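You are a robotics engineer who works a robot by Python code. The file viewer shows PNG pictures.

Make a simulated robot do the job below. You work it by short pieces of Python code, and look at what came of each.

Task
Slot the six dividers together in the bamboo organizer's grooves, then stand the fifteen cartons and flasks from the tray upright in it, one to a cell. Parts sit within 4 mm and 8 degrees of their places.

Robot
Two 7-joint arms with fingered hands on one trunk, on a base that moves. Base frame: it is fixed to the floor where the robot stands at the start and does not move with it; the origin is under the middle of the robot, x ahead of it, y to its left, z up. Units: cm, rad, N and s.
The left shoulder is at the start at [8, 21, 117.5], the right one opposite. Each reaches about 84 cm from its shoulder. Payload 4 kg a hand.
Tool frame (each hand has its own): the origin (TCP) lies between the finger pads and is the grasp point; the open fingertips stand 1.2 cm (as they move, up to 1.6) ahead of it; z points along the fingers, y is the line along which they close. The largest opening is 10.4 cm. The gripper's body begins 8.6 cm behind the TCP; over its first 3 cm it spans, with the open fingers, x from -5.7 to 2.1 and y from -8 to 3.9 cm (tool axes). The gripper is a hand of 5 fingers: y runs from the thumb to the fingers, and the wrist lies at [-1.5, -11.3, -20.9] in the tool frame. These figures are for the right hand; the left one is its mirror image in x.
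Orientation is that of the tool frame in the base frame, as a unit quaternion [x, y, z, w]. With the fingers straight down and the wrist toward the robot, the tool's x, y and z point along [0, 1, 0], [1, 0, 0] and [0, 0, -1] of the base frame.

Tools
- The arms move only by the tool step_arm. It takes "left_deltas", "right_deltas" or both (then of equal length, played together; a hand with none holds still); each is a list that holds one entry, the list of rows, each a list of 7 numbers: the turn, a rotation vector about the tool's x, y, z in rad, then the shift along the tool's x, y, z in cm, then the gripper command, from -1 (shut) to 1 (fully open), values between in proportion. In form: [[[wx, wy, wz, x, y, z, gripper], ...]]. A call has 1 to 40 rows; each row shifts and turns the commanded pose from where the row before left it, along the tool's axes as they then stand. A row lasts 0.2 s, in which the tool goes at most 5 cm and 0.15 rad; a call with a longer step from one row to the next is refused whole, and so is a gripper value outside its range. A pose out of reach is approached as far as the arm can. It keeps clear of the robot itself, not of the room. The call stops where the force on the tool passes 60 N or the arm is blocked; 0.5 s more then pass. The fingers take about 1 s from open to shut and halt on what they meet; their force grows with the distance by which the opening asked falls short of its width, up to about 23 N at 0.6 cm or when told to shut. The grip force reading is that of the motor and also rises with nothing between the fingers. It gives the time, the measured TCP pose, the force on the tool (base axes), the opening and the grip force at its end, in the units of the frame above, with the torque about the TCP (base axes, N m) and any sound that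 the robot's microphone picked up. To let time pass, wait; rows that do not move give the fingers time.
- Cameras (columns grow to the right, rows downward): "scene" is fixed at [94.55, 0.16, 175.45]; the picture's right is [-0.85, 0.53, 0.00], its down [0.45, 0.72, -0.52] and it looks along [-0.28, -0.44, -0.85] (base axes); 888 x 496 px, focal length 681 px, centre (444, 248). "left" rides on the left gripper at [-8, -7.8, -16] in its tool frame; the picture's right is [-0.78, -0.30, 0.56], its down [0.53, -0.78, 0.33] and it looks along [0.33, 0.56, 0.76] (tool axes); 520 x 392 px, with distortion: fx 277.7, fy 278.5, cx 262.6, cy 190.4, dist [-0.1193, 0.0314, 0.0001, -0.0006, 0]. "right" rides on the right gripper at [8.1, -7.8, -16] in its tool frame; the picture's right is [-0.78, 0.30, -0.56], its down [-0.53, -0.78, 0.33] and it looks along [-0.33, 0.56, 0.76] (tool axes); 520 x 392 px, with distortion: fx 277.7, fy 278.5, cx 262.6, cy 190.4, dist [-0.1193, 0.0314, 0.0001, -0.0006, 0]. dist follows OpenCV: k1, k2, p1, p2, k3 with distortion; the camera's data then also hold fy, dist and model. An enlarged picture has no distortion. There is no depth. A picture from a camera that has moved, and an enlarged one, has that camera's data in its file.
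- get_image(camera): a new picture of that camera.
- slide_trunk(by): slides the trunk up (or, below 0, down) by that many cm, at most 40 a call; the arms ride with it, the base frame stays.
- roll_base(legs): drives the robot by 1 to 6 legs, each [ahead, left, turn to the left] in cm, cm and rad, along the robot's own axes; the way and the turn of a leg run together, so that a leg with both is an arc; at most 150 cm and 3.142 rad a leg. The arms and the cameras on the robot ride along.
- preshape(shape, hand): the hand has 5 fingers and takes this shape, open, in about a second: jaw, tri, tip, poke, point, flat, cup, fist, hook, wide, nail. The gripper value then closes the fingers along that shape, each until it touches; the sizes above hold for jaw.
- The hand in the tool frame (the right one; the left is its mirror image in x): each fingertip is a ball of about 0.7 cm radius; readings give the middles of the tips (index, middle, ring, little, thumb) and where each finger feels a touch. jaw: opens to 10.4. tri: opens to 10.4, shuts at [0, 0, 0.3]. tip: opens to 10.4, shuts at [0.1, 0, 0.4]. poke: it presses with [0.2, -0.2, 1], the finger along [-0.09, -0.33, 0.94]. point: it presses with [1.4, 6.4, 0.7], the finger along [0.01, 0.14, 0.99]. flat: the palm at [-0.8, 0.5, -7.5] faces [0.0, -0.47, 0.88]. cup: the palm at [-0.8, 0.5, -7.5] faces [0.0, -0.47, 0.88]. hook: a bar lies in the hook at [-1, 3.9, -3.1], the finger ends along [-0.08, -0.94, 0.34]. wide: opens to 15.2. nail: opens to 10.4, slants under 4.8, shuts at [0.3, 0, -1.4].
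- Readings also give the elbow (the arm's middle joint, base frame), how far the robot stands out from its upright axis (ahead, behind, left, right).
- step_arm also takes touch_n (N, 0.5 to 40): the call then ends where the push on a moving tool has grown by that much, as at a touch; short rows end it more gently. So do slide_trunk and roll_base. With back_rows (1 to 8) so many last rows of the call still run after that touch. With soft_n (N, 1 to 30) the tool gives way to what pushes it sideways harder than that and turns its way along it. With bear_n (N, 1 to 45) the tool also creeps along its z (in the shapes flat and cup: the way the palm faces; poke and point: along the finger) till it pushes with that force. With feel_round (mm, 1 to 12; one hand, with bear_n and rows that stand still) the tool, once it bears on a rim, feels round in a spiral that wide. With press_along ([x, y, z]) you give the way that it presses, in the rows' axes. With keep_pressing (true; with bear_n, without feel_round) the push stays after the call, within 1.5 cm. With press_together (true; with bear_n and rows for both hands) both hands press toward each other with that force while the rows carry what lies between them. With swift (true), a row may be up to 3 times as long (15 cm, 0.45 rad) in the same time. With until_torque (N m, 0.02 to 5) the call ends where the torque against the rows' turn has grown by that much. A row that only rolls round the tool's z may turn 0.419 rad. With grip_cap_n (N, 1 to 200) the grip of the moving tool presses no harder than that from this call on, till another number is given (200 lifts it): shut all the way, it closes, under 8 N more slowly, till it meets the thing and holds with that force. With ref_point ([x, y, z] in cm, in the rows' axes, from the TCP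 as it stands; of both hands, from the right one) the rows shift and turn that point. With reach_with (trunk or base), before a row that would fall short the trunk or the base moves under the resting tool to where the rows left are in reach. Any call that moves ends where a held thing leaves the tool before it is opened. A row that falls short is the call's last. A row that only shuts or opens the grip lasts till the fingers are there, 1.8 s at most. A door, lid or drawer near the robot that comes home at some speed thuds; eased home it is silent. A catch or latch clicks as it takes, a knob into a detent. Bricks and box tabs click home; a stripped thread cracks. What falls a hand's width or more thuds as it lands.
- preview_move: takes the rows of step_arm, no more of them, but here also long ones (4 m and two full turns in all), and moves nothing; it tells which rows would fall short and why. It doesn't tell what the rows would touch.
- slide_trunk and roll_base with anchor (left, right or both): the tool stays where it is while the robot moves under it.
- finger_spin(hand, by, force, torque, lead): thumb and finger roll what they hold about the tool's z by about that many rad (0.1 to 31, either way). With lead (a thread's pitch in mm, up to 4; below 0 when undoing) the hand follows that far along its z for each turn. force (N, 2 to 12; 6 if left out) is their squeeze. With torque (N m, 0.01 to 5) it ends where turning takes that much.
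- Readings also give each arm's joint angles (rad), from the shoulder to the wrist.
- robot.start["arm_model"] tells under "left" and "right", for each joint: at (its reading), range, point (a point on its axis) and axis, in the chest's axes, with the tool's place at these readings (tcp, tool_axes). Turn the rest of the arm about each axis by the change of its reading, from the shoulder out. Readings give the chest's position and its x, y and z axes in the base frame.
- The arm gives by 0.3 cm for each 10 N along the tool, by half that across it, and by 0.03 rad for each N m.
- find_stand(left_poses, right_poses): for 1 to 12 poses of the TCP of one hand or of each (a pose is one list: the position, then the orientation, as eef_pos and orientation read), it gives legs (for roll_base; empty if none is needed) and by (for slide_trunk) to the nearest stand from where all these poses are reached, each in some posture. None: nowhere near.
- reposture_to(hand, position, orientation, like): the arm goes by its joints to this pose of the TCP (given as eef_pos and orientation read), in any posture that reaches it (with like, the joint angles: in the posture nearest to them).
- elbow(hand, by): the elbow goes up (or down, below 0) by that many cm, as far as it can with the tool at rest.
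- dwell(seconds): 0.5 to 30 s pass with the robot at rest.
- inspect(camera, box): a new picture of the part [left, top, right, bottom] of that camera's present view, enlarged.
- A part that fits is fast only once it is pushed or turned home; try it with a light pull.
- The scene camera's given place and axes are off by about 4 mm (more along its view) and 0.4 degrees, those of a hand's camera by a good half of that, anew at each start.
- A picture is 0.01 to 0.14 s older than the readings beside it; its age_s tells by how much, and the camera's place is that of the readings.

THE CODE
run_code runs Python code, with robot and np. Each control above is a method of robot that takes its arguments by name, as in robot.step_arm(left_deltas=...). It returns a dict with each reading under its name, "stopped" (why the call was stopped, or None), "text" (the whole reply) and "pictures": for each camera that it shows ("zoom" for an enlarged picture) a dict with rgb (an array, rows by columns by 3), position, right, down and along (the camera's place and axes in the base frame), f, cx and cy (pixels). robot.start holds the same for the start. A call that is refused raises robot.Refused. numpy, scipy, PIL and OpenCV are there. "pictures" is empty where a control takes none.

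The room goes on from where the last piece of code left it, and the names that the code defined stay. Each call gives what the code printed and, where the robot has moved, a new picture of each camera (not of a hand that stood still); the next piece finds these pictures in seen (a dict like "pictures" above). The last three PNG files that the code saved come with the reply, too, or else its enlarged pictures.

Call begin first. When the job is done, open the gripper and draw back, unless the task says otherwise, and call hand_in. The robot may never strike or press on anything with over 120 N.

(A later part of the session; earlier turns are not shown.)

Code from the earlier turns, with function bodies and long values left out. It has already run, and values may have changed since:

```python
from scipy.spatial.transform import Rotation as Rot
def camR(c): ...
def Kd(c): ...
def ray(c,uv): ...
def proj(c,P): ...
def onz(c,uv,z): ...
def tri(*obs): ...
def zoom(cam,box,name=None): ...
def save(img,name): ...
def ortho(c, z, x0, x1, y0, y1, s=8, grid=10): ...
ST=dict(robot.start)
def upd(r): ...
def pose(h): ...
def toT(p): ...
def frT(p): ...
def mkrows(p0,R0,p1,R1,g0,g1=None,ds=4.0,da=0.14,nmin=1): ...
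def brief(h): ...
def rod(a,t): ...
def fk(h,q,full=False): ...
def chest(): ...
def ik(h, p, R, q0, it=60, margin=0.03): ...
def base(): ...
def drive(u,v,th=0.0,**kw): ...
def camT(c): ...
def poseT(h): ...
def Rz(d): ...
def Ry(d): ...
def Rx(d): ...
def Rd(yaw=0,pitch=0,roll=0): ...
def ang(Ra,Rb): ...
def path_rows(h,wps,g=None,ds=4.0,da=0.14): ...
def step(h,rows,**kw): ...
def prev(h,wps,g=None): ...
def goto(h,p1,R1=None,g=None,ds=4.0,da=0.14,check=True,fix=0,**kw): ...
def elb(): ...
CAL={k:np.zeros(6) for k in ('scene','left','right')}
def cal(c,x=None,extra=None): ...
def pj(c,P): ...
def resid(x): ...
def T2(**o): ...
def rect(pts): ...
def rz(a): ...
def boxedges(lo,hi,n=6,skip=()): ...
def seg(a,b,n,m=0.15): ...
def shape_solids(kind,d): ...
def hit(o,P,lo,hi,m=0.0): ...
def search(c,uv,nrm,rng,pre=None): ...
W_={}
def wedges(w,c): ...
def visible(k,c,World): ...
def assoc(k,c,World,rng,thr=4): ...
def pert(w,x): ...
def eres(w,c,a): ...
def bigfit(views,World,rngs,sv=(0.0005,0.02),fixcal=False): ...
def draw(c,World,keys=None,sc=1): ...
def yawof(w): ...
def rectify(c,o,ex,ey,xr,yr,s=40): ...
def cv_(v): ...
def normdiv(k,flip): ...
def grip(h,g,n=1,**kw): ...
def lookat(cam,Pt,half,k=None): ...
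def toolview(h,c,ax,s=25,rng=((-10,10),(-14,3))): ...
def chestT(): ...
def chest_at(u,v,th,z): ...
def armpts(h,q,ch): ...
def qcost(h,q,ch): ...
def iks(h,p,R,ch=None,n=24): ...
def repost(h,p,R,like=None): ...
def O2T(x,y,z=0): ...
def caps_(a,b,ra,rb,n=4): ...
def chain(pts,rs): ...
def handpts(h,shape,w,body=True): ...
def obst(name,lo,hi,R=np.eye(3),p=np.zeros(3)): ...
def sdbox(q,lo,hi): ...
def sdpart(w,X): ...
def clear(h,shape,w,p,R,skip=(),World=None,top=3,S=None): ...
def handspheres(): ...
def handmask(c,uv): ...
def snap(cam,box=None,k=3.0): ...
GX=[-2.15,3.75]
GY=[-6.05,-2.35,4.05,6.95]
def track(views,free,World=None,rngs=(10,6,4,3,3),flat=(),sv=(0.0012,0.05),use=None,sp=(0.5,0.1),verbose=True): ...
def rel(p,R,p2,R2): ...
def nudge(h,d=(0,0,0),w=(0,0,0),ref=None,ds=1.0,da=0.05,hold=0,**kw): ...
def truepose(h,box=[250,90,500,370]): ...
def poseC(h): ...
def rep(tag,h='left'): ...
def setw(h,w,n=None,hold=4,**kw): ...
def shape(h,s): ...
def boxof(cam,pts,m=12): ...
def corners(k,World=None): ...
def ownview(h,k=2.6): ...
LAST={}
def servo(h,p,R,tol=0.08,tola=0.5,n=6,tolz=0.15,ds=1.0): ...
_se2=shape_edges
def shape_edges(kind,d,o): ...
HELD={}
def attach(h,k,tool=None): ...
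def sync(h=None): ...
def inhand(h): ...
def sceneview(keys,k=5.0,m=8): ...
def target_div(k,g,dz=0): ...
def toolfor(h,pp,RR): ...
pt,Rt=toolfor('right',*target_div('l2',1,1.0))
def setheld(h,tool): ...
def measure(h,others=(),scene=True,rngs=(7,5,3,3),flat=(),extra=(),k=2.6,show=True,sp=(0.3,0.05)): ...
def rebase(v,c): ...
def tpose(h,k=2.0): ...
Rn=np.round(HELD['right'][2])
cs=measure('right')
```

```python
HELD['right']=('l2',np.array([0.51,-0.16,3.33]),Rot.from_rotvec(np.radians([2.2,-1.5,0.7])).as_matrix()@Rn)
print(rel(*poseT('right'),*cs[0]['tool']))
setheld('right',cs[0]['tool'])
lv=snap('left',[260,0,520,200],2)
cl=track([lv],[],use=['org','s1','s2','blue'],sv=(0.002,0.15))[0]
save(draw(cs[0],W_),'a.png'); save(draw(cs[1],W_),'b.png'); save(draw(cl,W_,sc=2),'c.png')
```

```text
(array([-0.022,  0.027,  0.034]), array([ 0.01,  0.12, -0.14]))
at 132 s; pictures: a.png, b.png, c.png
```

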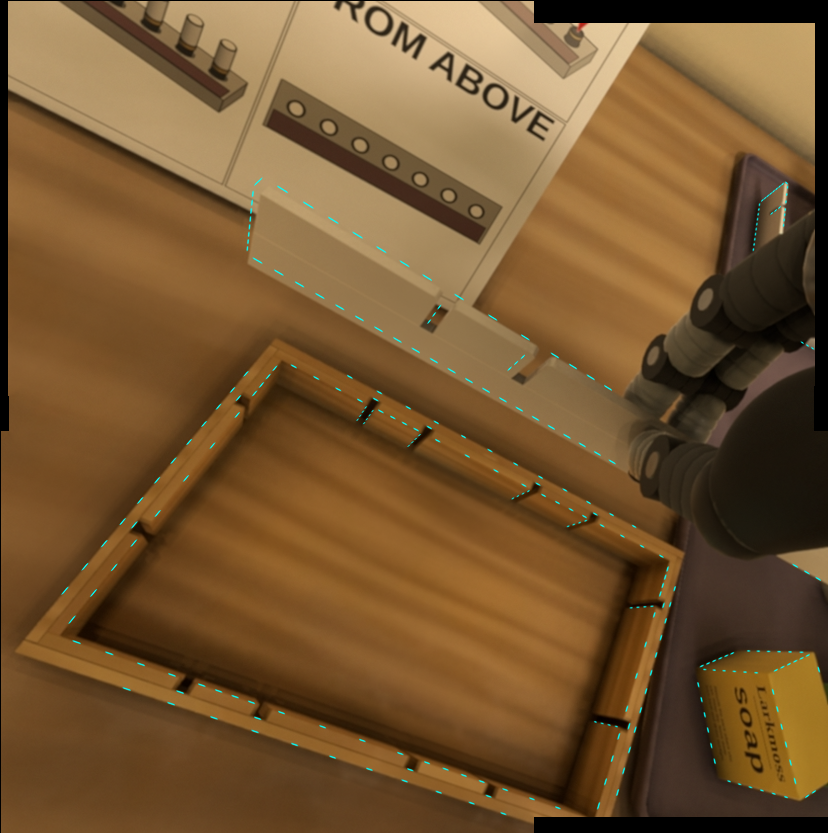

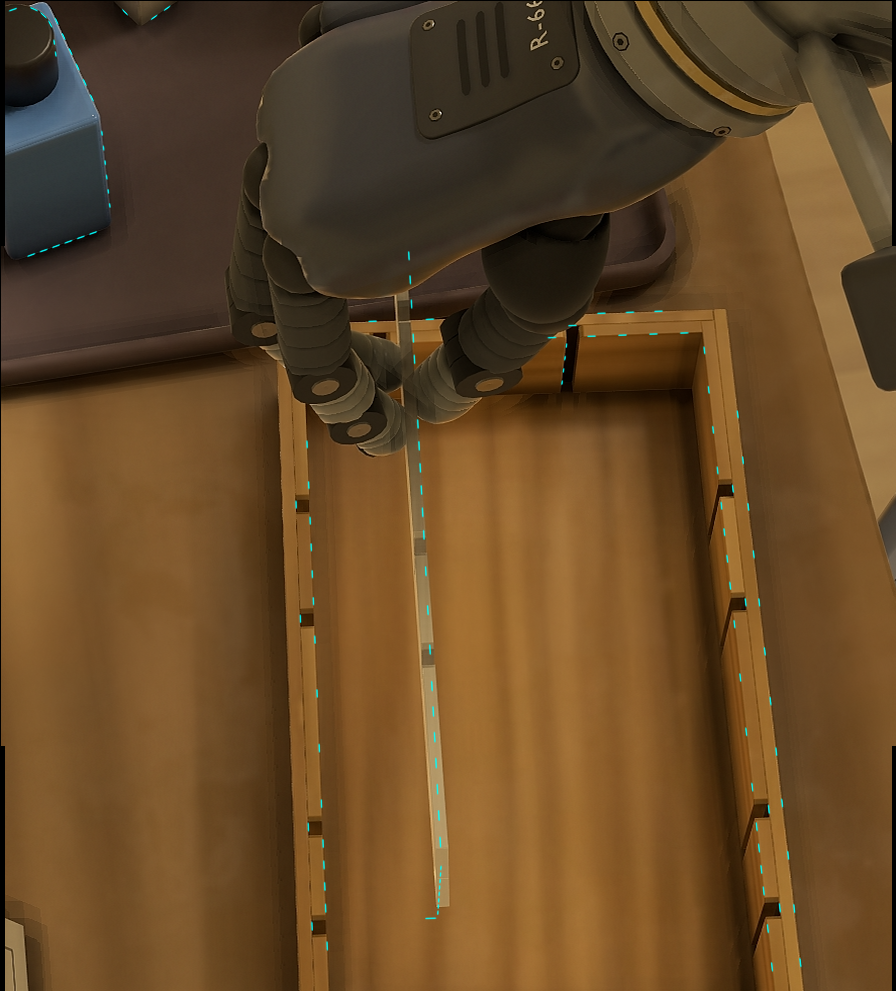

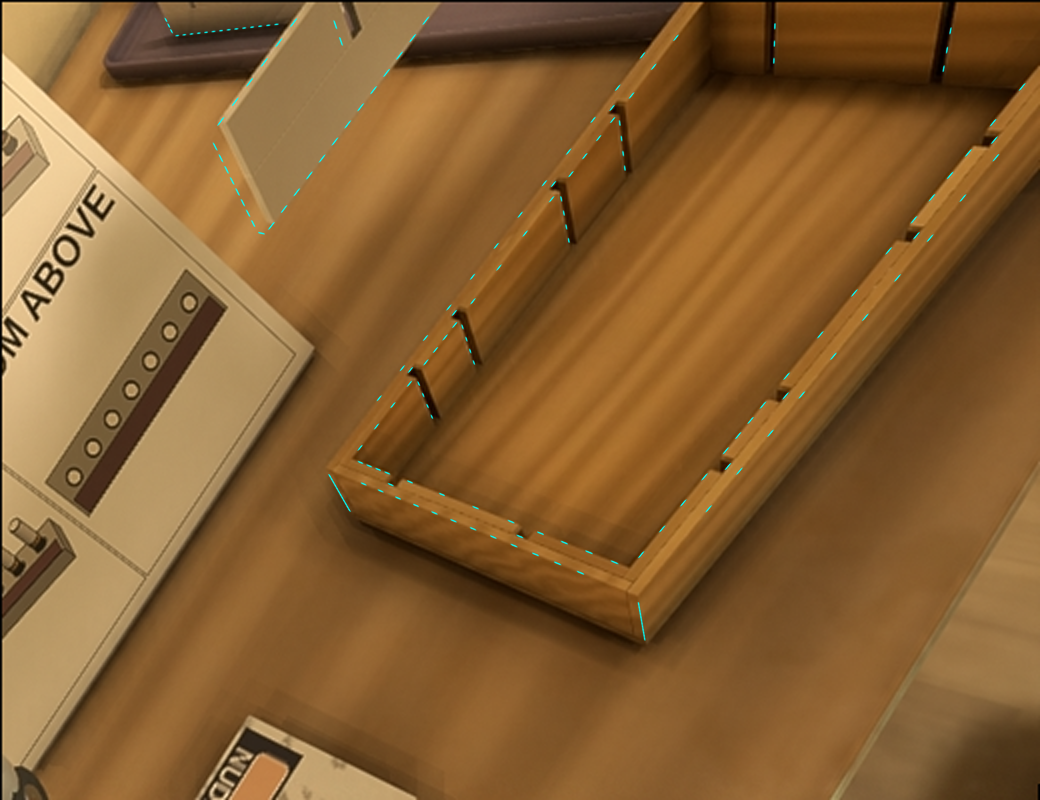

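```python
def shape_edges(kind,d,o):
    if kind!='div': return _se2(kind,d,o)
    L,th,H=d[:3]; sl=list(d[3:]); Ps=[];Ts=[];Ok=[]
    def add(a,b,n,v,m=0.1): q,tt=seg(a,b,n,m); Ps.append(q);Ts.append(tt);Ok.append(np.full(n,bool(v)))
    def sil(pt,n1,n2):
        # n1 the broad face, n2 the thin one
        v=o-np.array(pt); v=v/np.linalg.norm(v); a=v@n1; b=v@n2
        return (a<0.012 and b>0.08) or (a>0.012 and b<0.05)
    e=[-L/2]+sl+[L/2]
    for s in (-1,1):
        y=s*th/2; ny=np.array([0,s,0])
        for i in range(len(e)-1):
            a,b=e[i]+0.4,e[i+1]-0.4; add((a,y,H),(b,y,H),max(3,int((b-a)/0.55)),sil(((a+b)/2,y,H),ny,np.array([0,0,1])),0.02)
        add((-L/2+.3,y,0),(L/2-.3,y,0),int(round(L/0.6)),sil((0,y,0),ny,np.array([0,0,-1])),0.0)
        for t in (-1,1):
            add((t*L/2,y,0),(t*L/2,y,H),8,sil((t*L/2,y,H/2),ny,np.array([t,0,0])))
            for g in sl: add((g+t*0.175,y,H/2+0.2),(g+t*0.175,y,H-0.3),3,(o[1]-y)*s>0.15*np.linalg.norm(o-[g,y,H]) and t*(o[0]-g)>0)
    for t in (-1,1):
        for z,nz in ((0,-1),(H,1)):
            v=o-np.array([t*L/2,0,z]); add((t*L/2,-th/2,z),(t*L/2,th/2,z),3,(v[0]*t)*(v[2]*nz)<0,0.4)
    return np.concatenate(Ps),np.concatenate(Ts),np.concatenate(Ok)
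HELD['right']=('l2',np.array([0.3,-0.16,3.33]),Rot.from_rotvec(np.radians([2.2,-0.5,0.2])).as_matrix()@Rn)
cs=measure('right',extra=[rebase(lv,cl)],rngs=(12,9,7,5,3,3),show=False)
save(draw(cs[0],W_),'a.png'); save(draw(cs[1],W_),'b.png'); save(draw(cs[2],W_,sc=2),'c.png')
```

```text
fit l2 right:42/45 scene:41/53 left:29/29 moved [-0.12  0.02  0.04] [-0.   2.1  0.3] sd 0.019 0.11deg
  in hand l2 [ 0.31 -0.28  3.3 ] off-axis deg [ 4.3 -0.8 -0.1]
at 132 s; pictures: a.png, b.png, c.png
```

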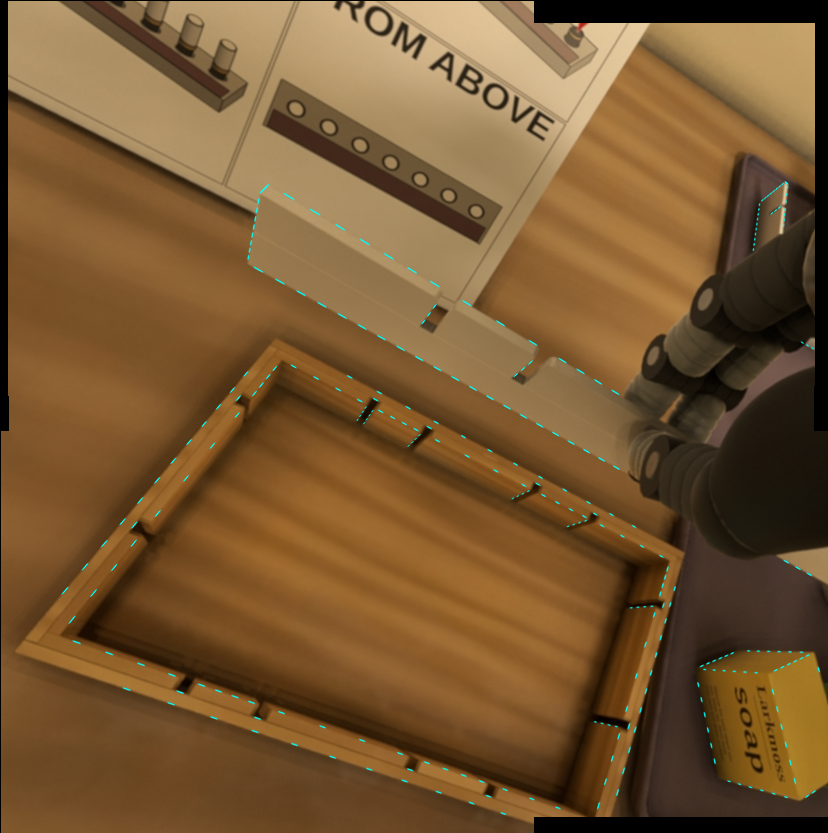

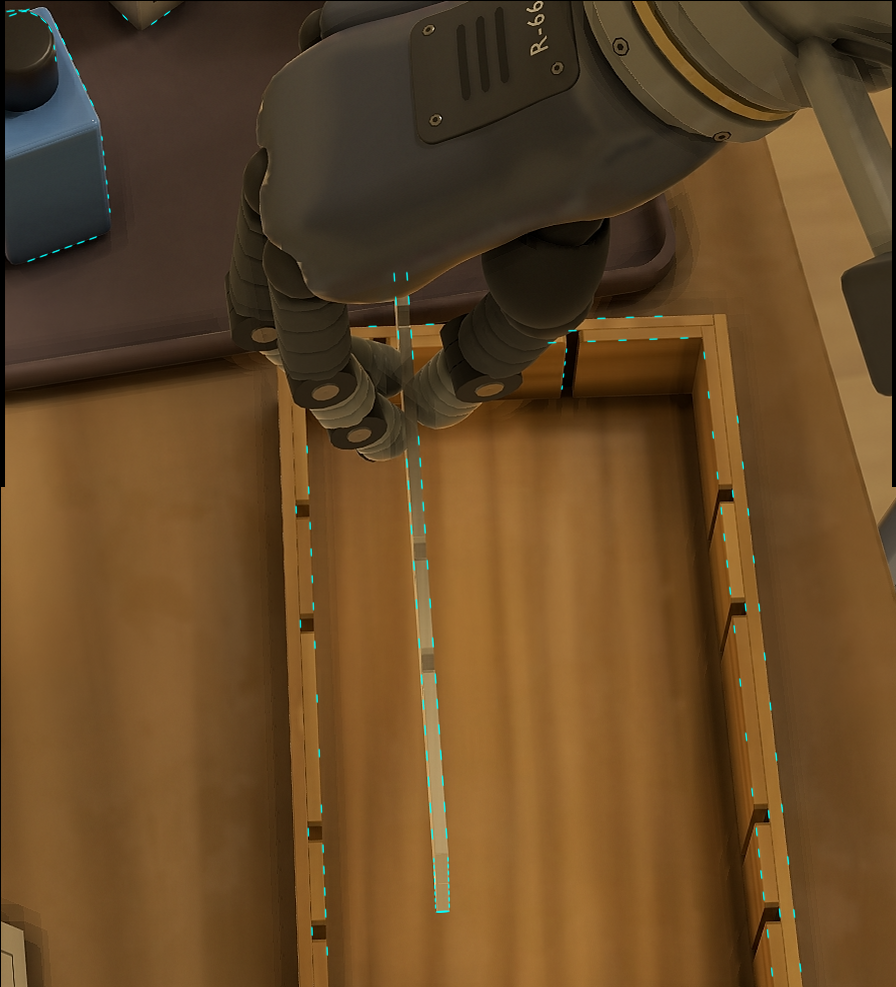

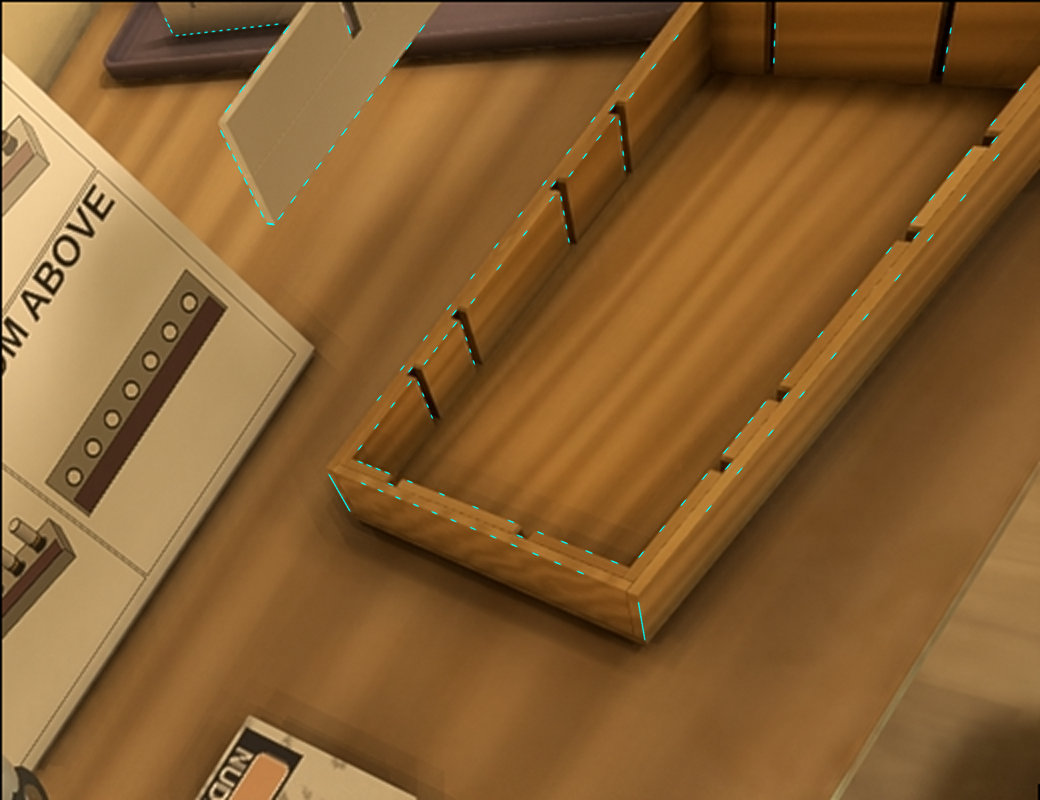

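```python
def otherview(h,keys,k=3.0):
    o='left' if h=='right' else 'right'
    b=boxof(o,np.concatenate([corners(x) for x in keys]),10); b=[max(b[0],0),max(b[1],0),min(b[2],520),min(b[3],392)]
    v=snap(o,b,k); c=track([v],[],rngs=(10,6,4,3),sv=(0.002,0.15),use=[x for x in W_ if x not in [q[0] for q in HELD.values()]])[0]
    return rebase(v,c)
def relorg(k,tp,tR):
    o=W_['org']; w=W_[k]
    return (w['p']-tp)@o['R'], np.degrees(Rot.from_matrix(o['R'].T@w['R']@tR.T@o['R']).as_rotvec())
def div_err(k,g):
    """lower corners of the divider in the organizer's frame, relative to the groove mouths"""
    o=W_['org']; w=W_[k]; L=w['d'][0]; zz=0 if k[0]=='l' else w['d'][2]
    E=(np.array([[-L/2,0,zz],[L/2,0,zz]])@w['R'].T+w['p']-o['p'])@o['R']
    Tg=np.array([[GX[g],-L/2,o['d'][2]],[GX[g],L/2,o['d'][2]]]) if k[0]=='l' else np.array([[-L/2,GY[g],o['d'][2]],[L/2,GY[g],o['d'][2]]])
    e,a=relorg(k,*target_div(k,g)); print('  ends',np.round(E-Tg,2).tolist(),'rot',np.round(a,2)); return E-Tg,a
def correct(h,tp,tR,gain=1.0,ref=None,**kw):
    w=W_[HELD[h][0]]; ref=np.zeros(3) if ref is None else np.asarray(ref,float)
    a=w['p']+w['R']@ref; b=tp+tR@ref; off=poseT(h)[0]-LAST[h]['tool'][0]
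    return nudge(h,(b-a)*gain,Rot.from_matrix(tR@w['R'].T).as_rotvec()*gain,ref=a+off,**kw)
correct('right',*target_div('l2',1,1.2),ds=1.5)
sync(); cs=measure('right',others=['org'],flat=['org'],extra=[otherview('right',['org','l2'])]); div_err('l2',1)
```

```text
fit l2 right:55/55 scene:50/50 left:65/65 moved [ 0.    0.04 -0.14] [0.2 0.2 0. ] sd 0.012 0.08deg
  fit org right:53/57 scene:81/83 left:92/92 moved [-0.  0.  0.] [ 0.  0. -0.] sd 0.004 0.02deg
  in hand l2 [ 0.35 -0.29  3.43] off-axis deg [ 4.5 -0.6 -0.1]
  ends [[0.1, -0.15, 1.1], [0.23, -0.15, 1.14]] rot [ 0.08  0.12 -0.33]
at 134 s; pictures: scene, right, a.png, b.png, c.png
```

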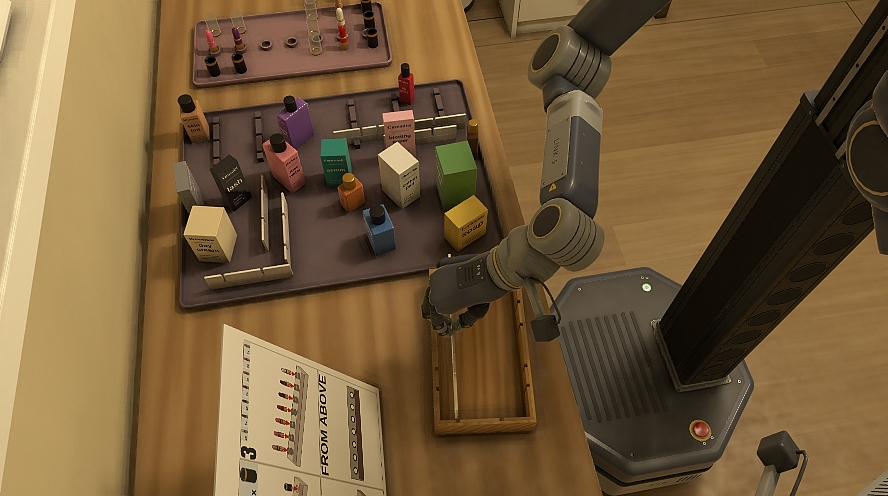

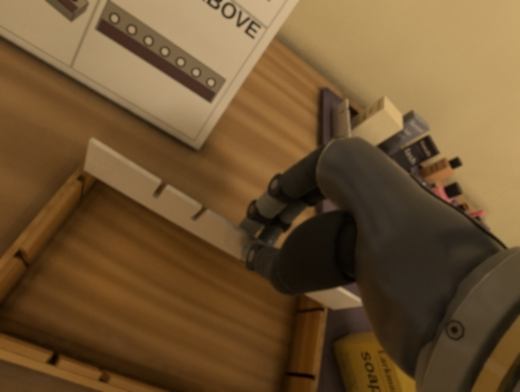

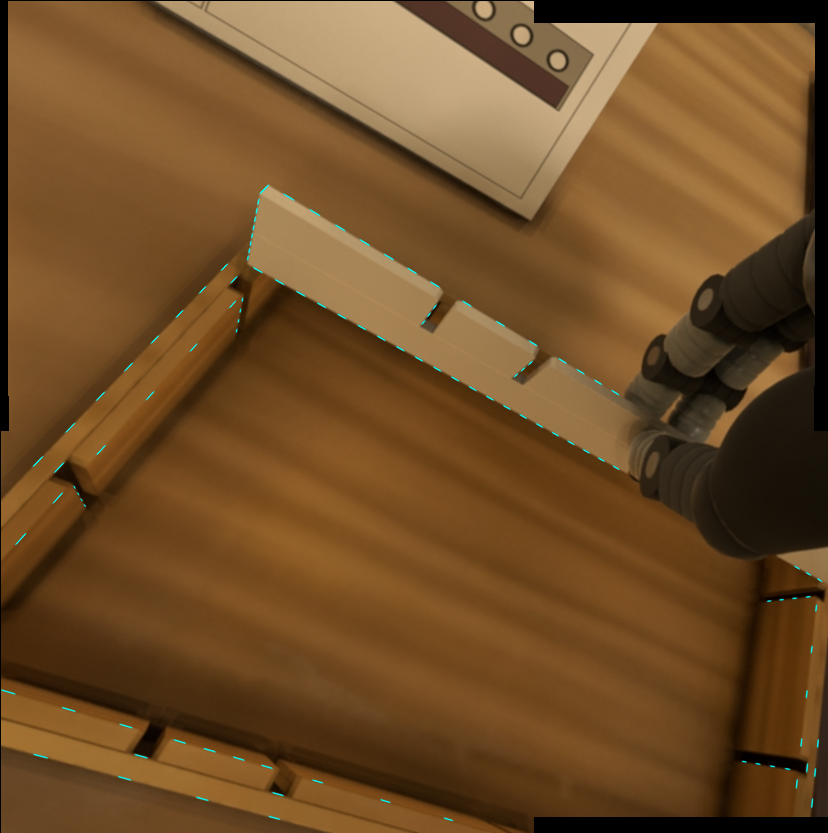

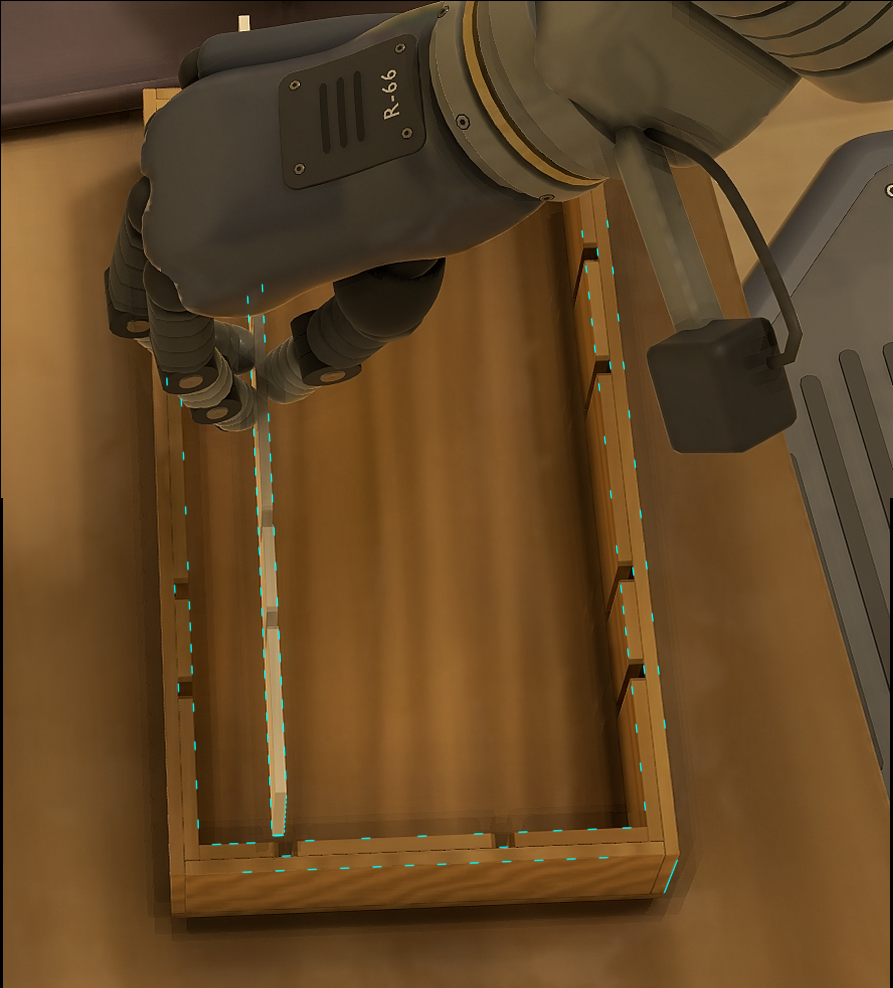

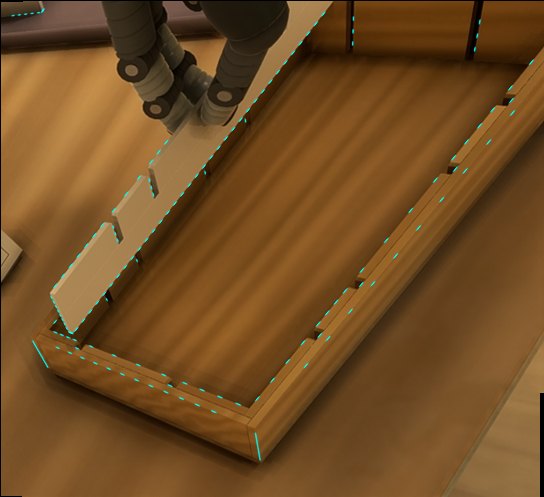

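```python
def meas3(h,g,show=False,other=True):
    k=HELD[h][0]; sync()
    measure(h,others=['org'],flat=['org'],extra=[otherview(h,['org',k])] if other else [],show=show); return div_err(k,g)
def align_div(h,g,dz=0.25,n=8,tl=0.05,tw=0.08,other=True):
    k=HELD[h][0]; ia,il=(0,1) if k[0]=='l' else (1,0); ref=[0,0,0] if k[0]=='l' else [0,0,3.59]
    E,a=div_err(k,g)
    for i in range(n):
        if abs(E[:,il]).max()<tl and abs(E[:,ia]).max()<tw and abs(E[:,2].mean()-dz)<0.15 and abs(a).max()<0.8: return True
        big=np.linalg.norm(E-[0,0,dz],axis=1).max()>0.4
        correct(h,*target_div(k,g,dz),gain=1.0 if big else 0.65,ref=ref,ds=0.4); E,a=meas3(h,g,other=other)
    return abs(E[:,il]).max()<tl and abs(E[:,ia]).max()<tw
ok=align_div('right',1); print(ok)
if ok:
    nudge('right',(0,0,-0.7),ds=0.14,hold=2); print(ST['right_mean force']); meas3('right',1,show=True)
```

```text
ends [[0.1, -0.15, 1.1], [0.23, -0.15, 1.14]] rot [ 0.08  0.12 -0.33]
  fit l2 right:57/58 scene:50/50 left:67/67 moved [-0.15 -0.02  0.13] [-0.1  0.1  0. ] sd 0.013 0.08deg
  fit org right:50/54 scene:81/83 left:85/87 moved [-0. -0.  0.] [-0.  0. -0.] sd 0.004 0.02deg
  in hand l2 [ 0.32 -0.43  3.29] off-axis deg [ 4.6 -0.7 -0.2]
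  ends [[-0.01, 0.01, 0.2], [-0.07, 0.01, 0.2]] rot [0.02 0.22 0.15]
True
[-0.16, -0.02, -0.3]
  fit l2 right:52/52 scene:42/42 left:62/62 moved [ 0.07 -0.21  0.15] [-2.   0.6  0.2] sd 0.014 0.09deg
  fit org right:52/54 scene:80/81 left:96/97 moved [-0.  0.  0.] [ 0.  0. -0.] sd 0.004 0.02deg
  in hand l2 [ 0.12 -0.32  3.15] off-axis deg [ 5.  -2.8 -0.5]
  ends [[0.18, -0.21, -0.0], [-0.04, -0.23, -0.81]] rot [-1.99  0.6   0.53]
at 137 s; pictures: scene, right, a.png, b.png, c.png
```

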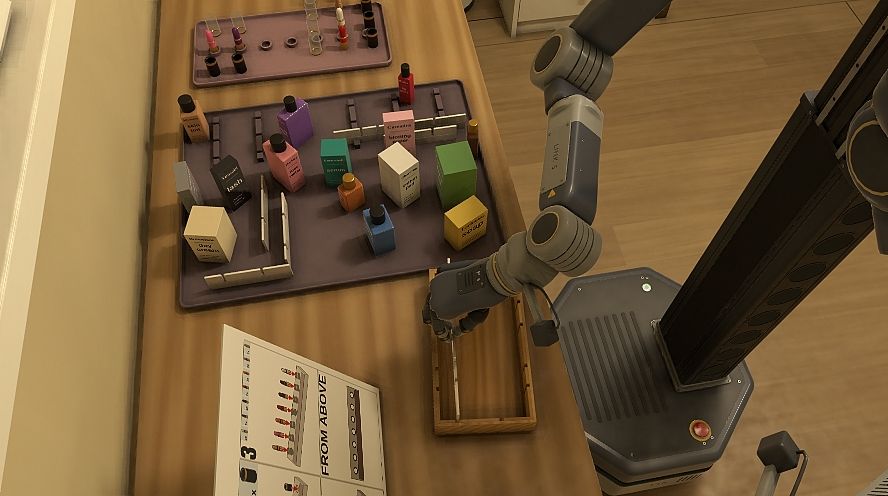

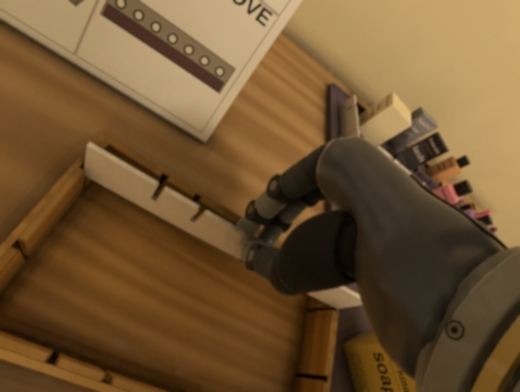

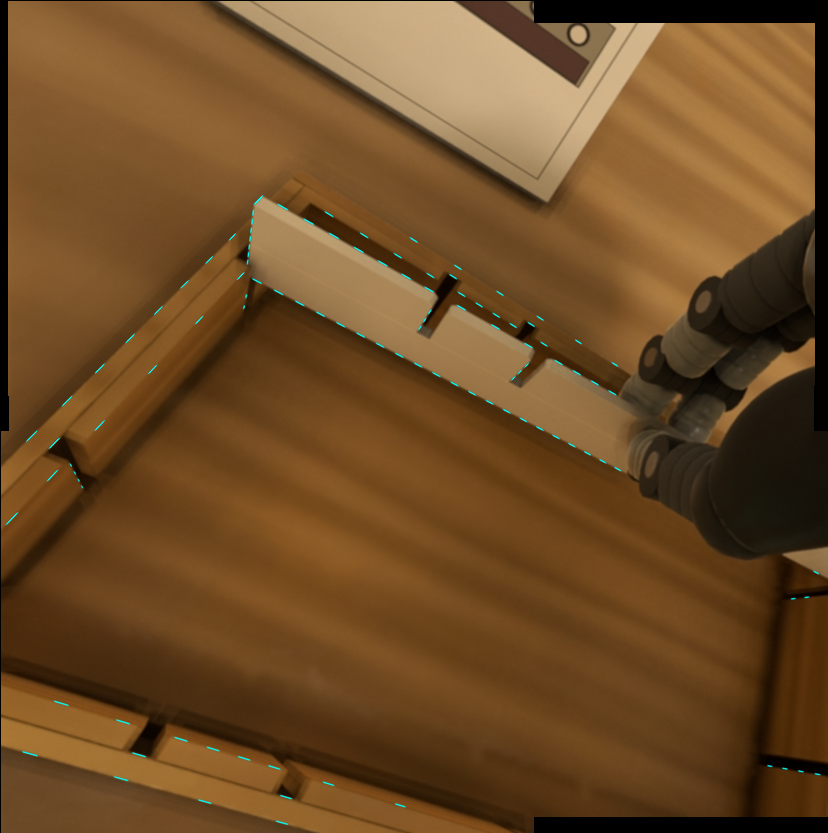

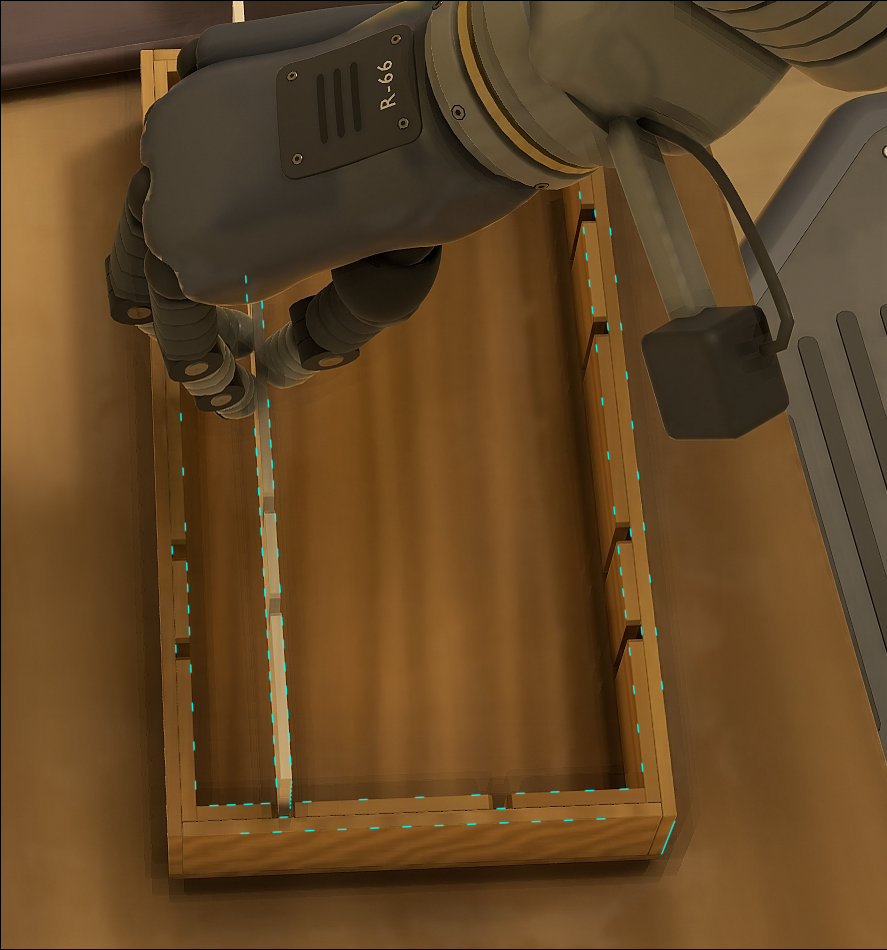

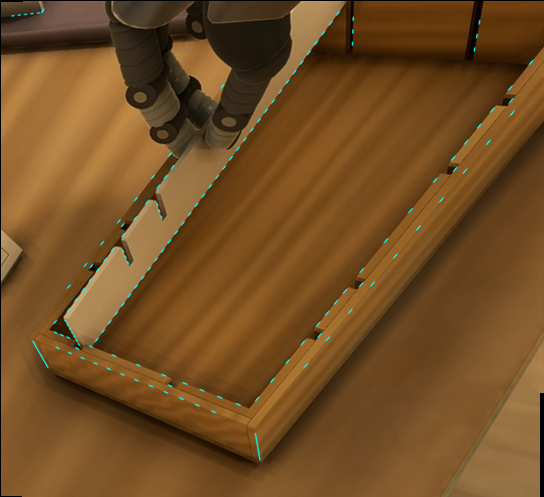

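```python
def Ov(*v): return W_['org']['R']@np.array(v,float)
nudge('right',Ov(-0.08,0.23,0),(0,0,np.radians(-0.45)),ds=0.08,hold=3); print(ST['right_mean force']); meas3('right',1,show=True)
```

```text
[-0.37, -0.28, -0.09]
  fit l2 right:53/54 scene:44/44 left:63/63 moved [ 0.01  0.15 -0.39] [ 1.1 -0.2  0.2] sd 0.013 0.08deg
  fit org right:53/55 scene:78/79 left:92/92 moved [ 0. -0.  0.] [0. 0. 0.] sd 0.004 0.02deg
  in hand l2 [ 0.27 -0.37  3.54] off-axis deg [ 5.  -1.6 -0.6]
  ends [[0.03, 0.08, -0.23], [-0.05, 0.07, -0.65]] rot [-1.04  0.31  0.21]
at 138 s; pictures: scene, a.png, b.png, c.png
```

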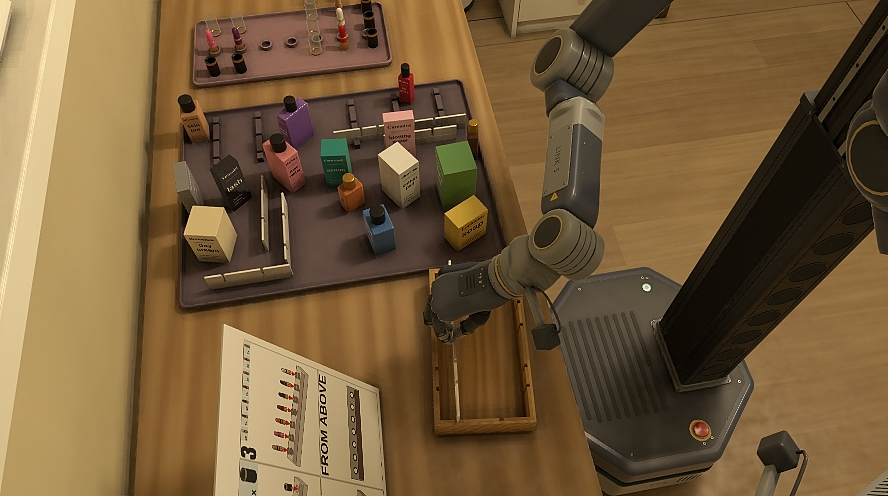

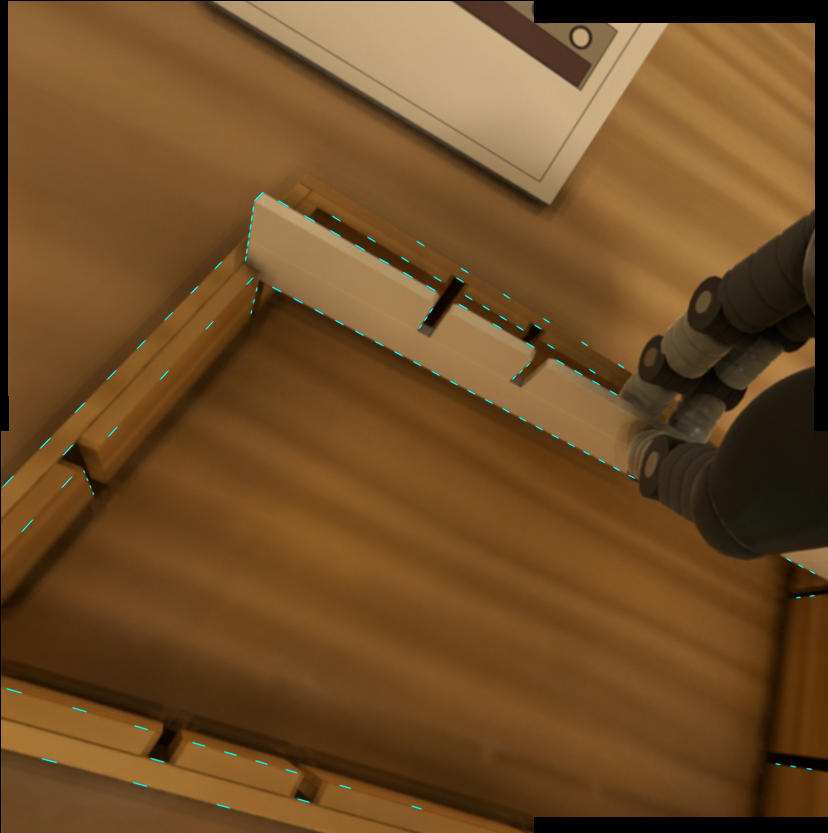

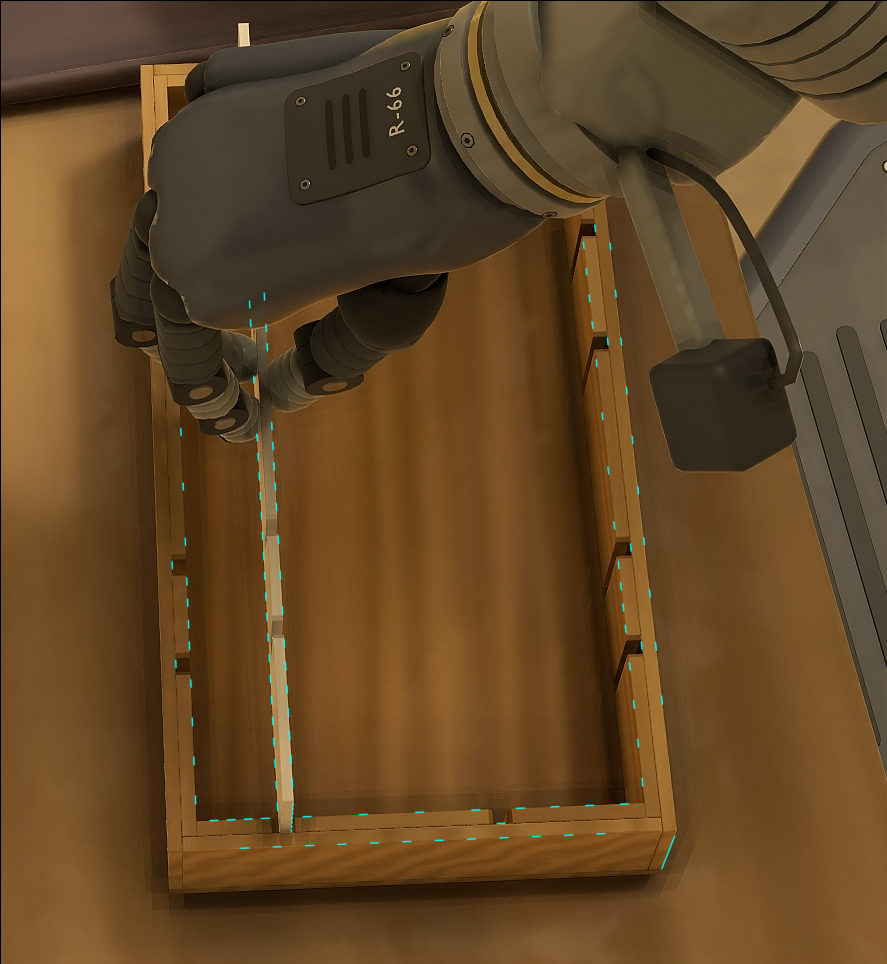

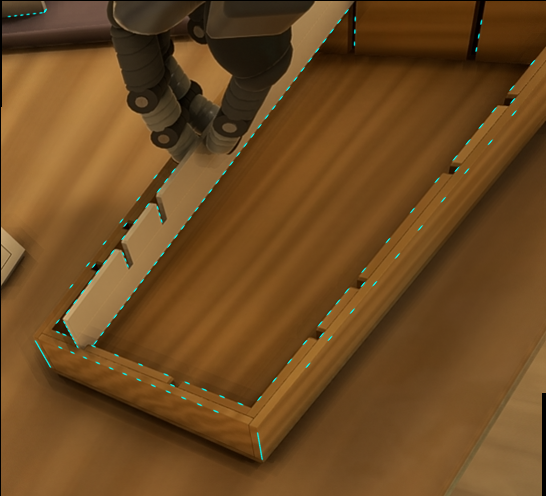

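```python
nudge('right',Ov(0,-0.04,-1.0),Ov(np.radians(0.7),0,0),ds=0.2,hold=2,touch_n=4); print(ST['right_mean force']); meas3('right',1)
nudge('right',Ov(0,0,-1.1),ds=0.2,hold=2,touch_n=4); print(ST['right_mean force']); meas3('right',1,show=True)
print(clear('right','tri',0.9,*LAST['right']['tool'],skip=['l2']))
```

```text
[-1.1, -1.6, 0.03]
  fit l2 right:50/50 scene:42/42 left:61/61 moved [0.12 0.02 0.25] [0.8 0.1 0.1] sd 0.012 0.09deg
  fit org right:53/57 scene:77/79 left:102/105 moved [0.   0.01 0.  ] [0. 0. 0.] sd 0.004 0.02deg
  in hand l2 [ 0.31 -0.23  3.3 ] off-axis deg [ 5.3 -0.8 -0.7]
  ends [[0.04, 0.09, -1.59], [-0.05, 0.09, -1.34]] rot [0.62 0.72 0.23]
[-1.59, -2.01, 0.45]
  fit l2 right:50/51 scene:33/38 left:58/59 moved [-0.2   0.11 -0.21] [-0.   1.1  0. ] sd 0.016 0.10deg
  fit org right:50/57 scene:76/78 left:102/104 moved [ 0.02  0.08 -0.  ] [0.  0.  0.2] sd 0.004 0.02deg
  in hand l2 [ 0.29 -0.44  3.48] off-axis deg [ 6.3 -1.1 -0.7]
  ends [[0.01, 0.1, -2.59], [-0.04, 0.1, -2.47]] rot [0.3  1.72 0.12]
[(0.37, 'org'), (3.78, 'table'), (10.01, 'stand')]
at 142 s; pictures: scene, right, a.png, b.png, c.png
```

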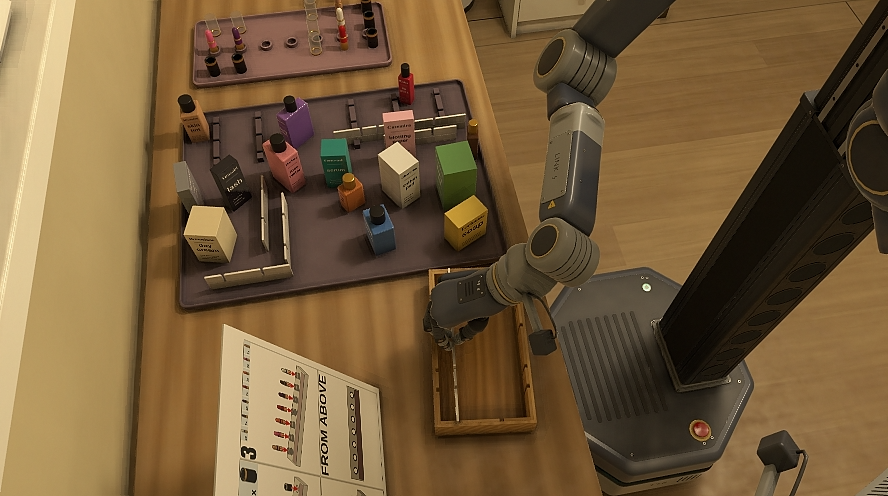

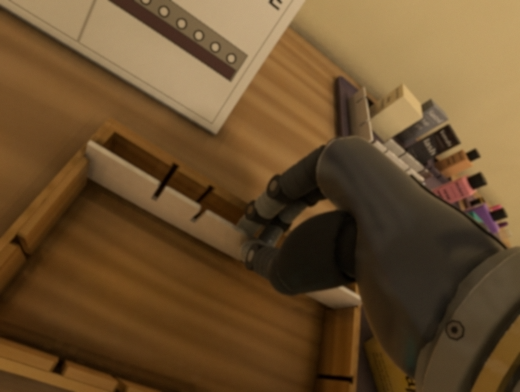

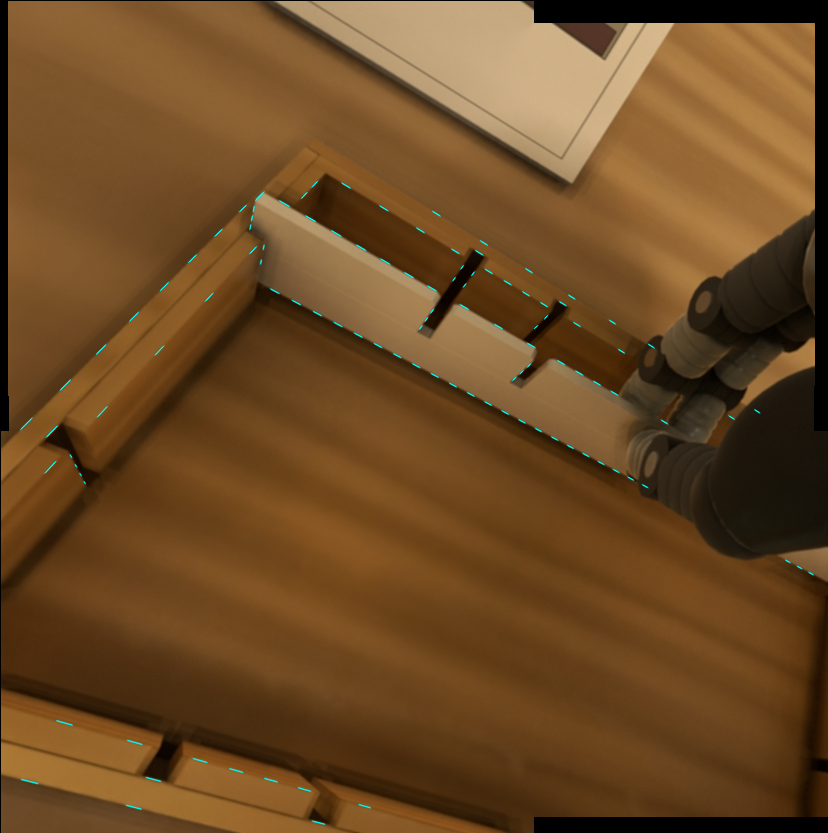

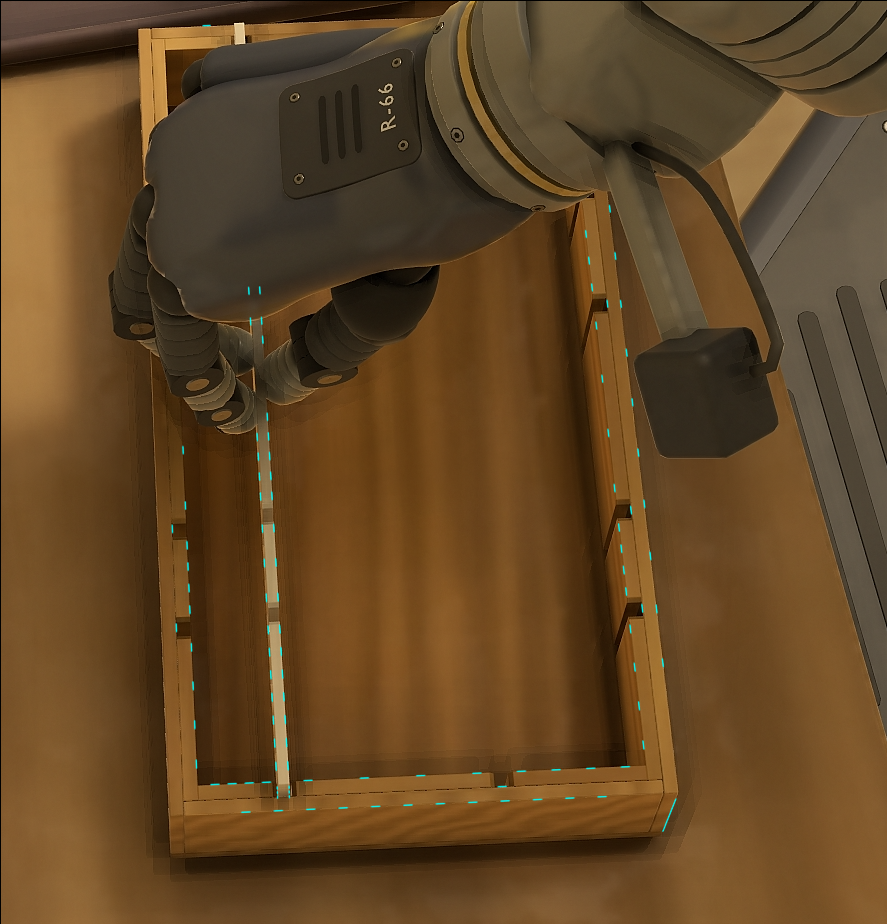

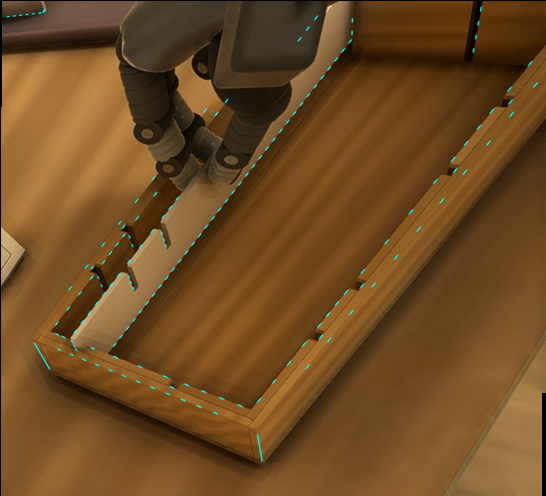

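```python
nudge('right',Ov(0,-0.15,-0.3),ds=0.2,hold=2); print(ST['right_mean force'])
setw('right',0.9,n=2,hold=5); HELD.pop('right')
nudge('right',(0,0,3),ds=0.5); nudge('right',(-3,0,8),ds=2)
def seat_div(k,g):
    p,R=target_div(k,g,-3.6); W_[k]=dict(W_[k],p=p,R=R)
seat_div('l2',1)
def checkorg(keys,hands=('right','left'),show=True,**kw):
    vs=[sceneview(['org'])]
    for h in hands: vs.append(otherview('left' if h=='right' else 'right',['org']+list(keys)))
    cs=track(vs,['org']+list(keys),flat=['org'],**kw)
    if show:
        for c,f in zip(cs,'abc'): save(draw(c,W_),f+'.png')
    return cs
cs=checkorg(['l2']); div_err('l2',1)
```

```text
[0.14, 0.41, 0.06]
setw right w=0.99 f=0.1 [[0.87, 1.25, 0.37], [-0.88, 1.12, 0.48], [-2.55, -0.73, -5.45], [-3.55, -0.75, -6.12], [-0.03, -1.12, 0.33]]
  fit org scene:96/98 right:115/117 left:137/138 moved [0.01 0.01 0.  ] [0.  0.  0.1] sd 0.004 0.02deg
  fit l2 scene:58/58 right:76/76 left:80/80 moved [-0.01  0.    0.03] [0.1 0.3 0.1] sd 0.010 0.07deg
  ends [[-0.02, -0.01, -3.59], [-0.01, -0.01, -3.55]] rot [ 0.1   0.36 -0.02]
at 148 s; pictures: scene, right, a.png, b.png, c.png
```

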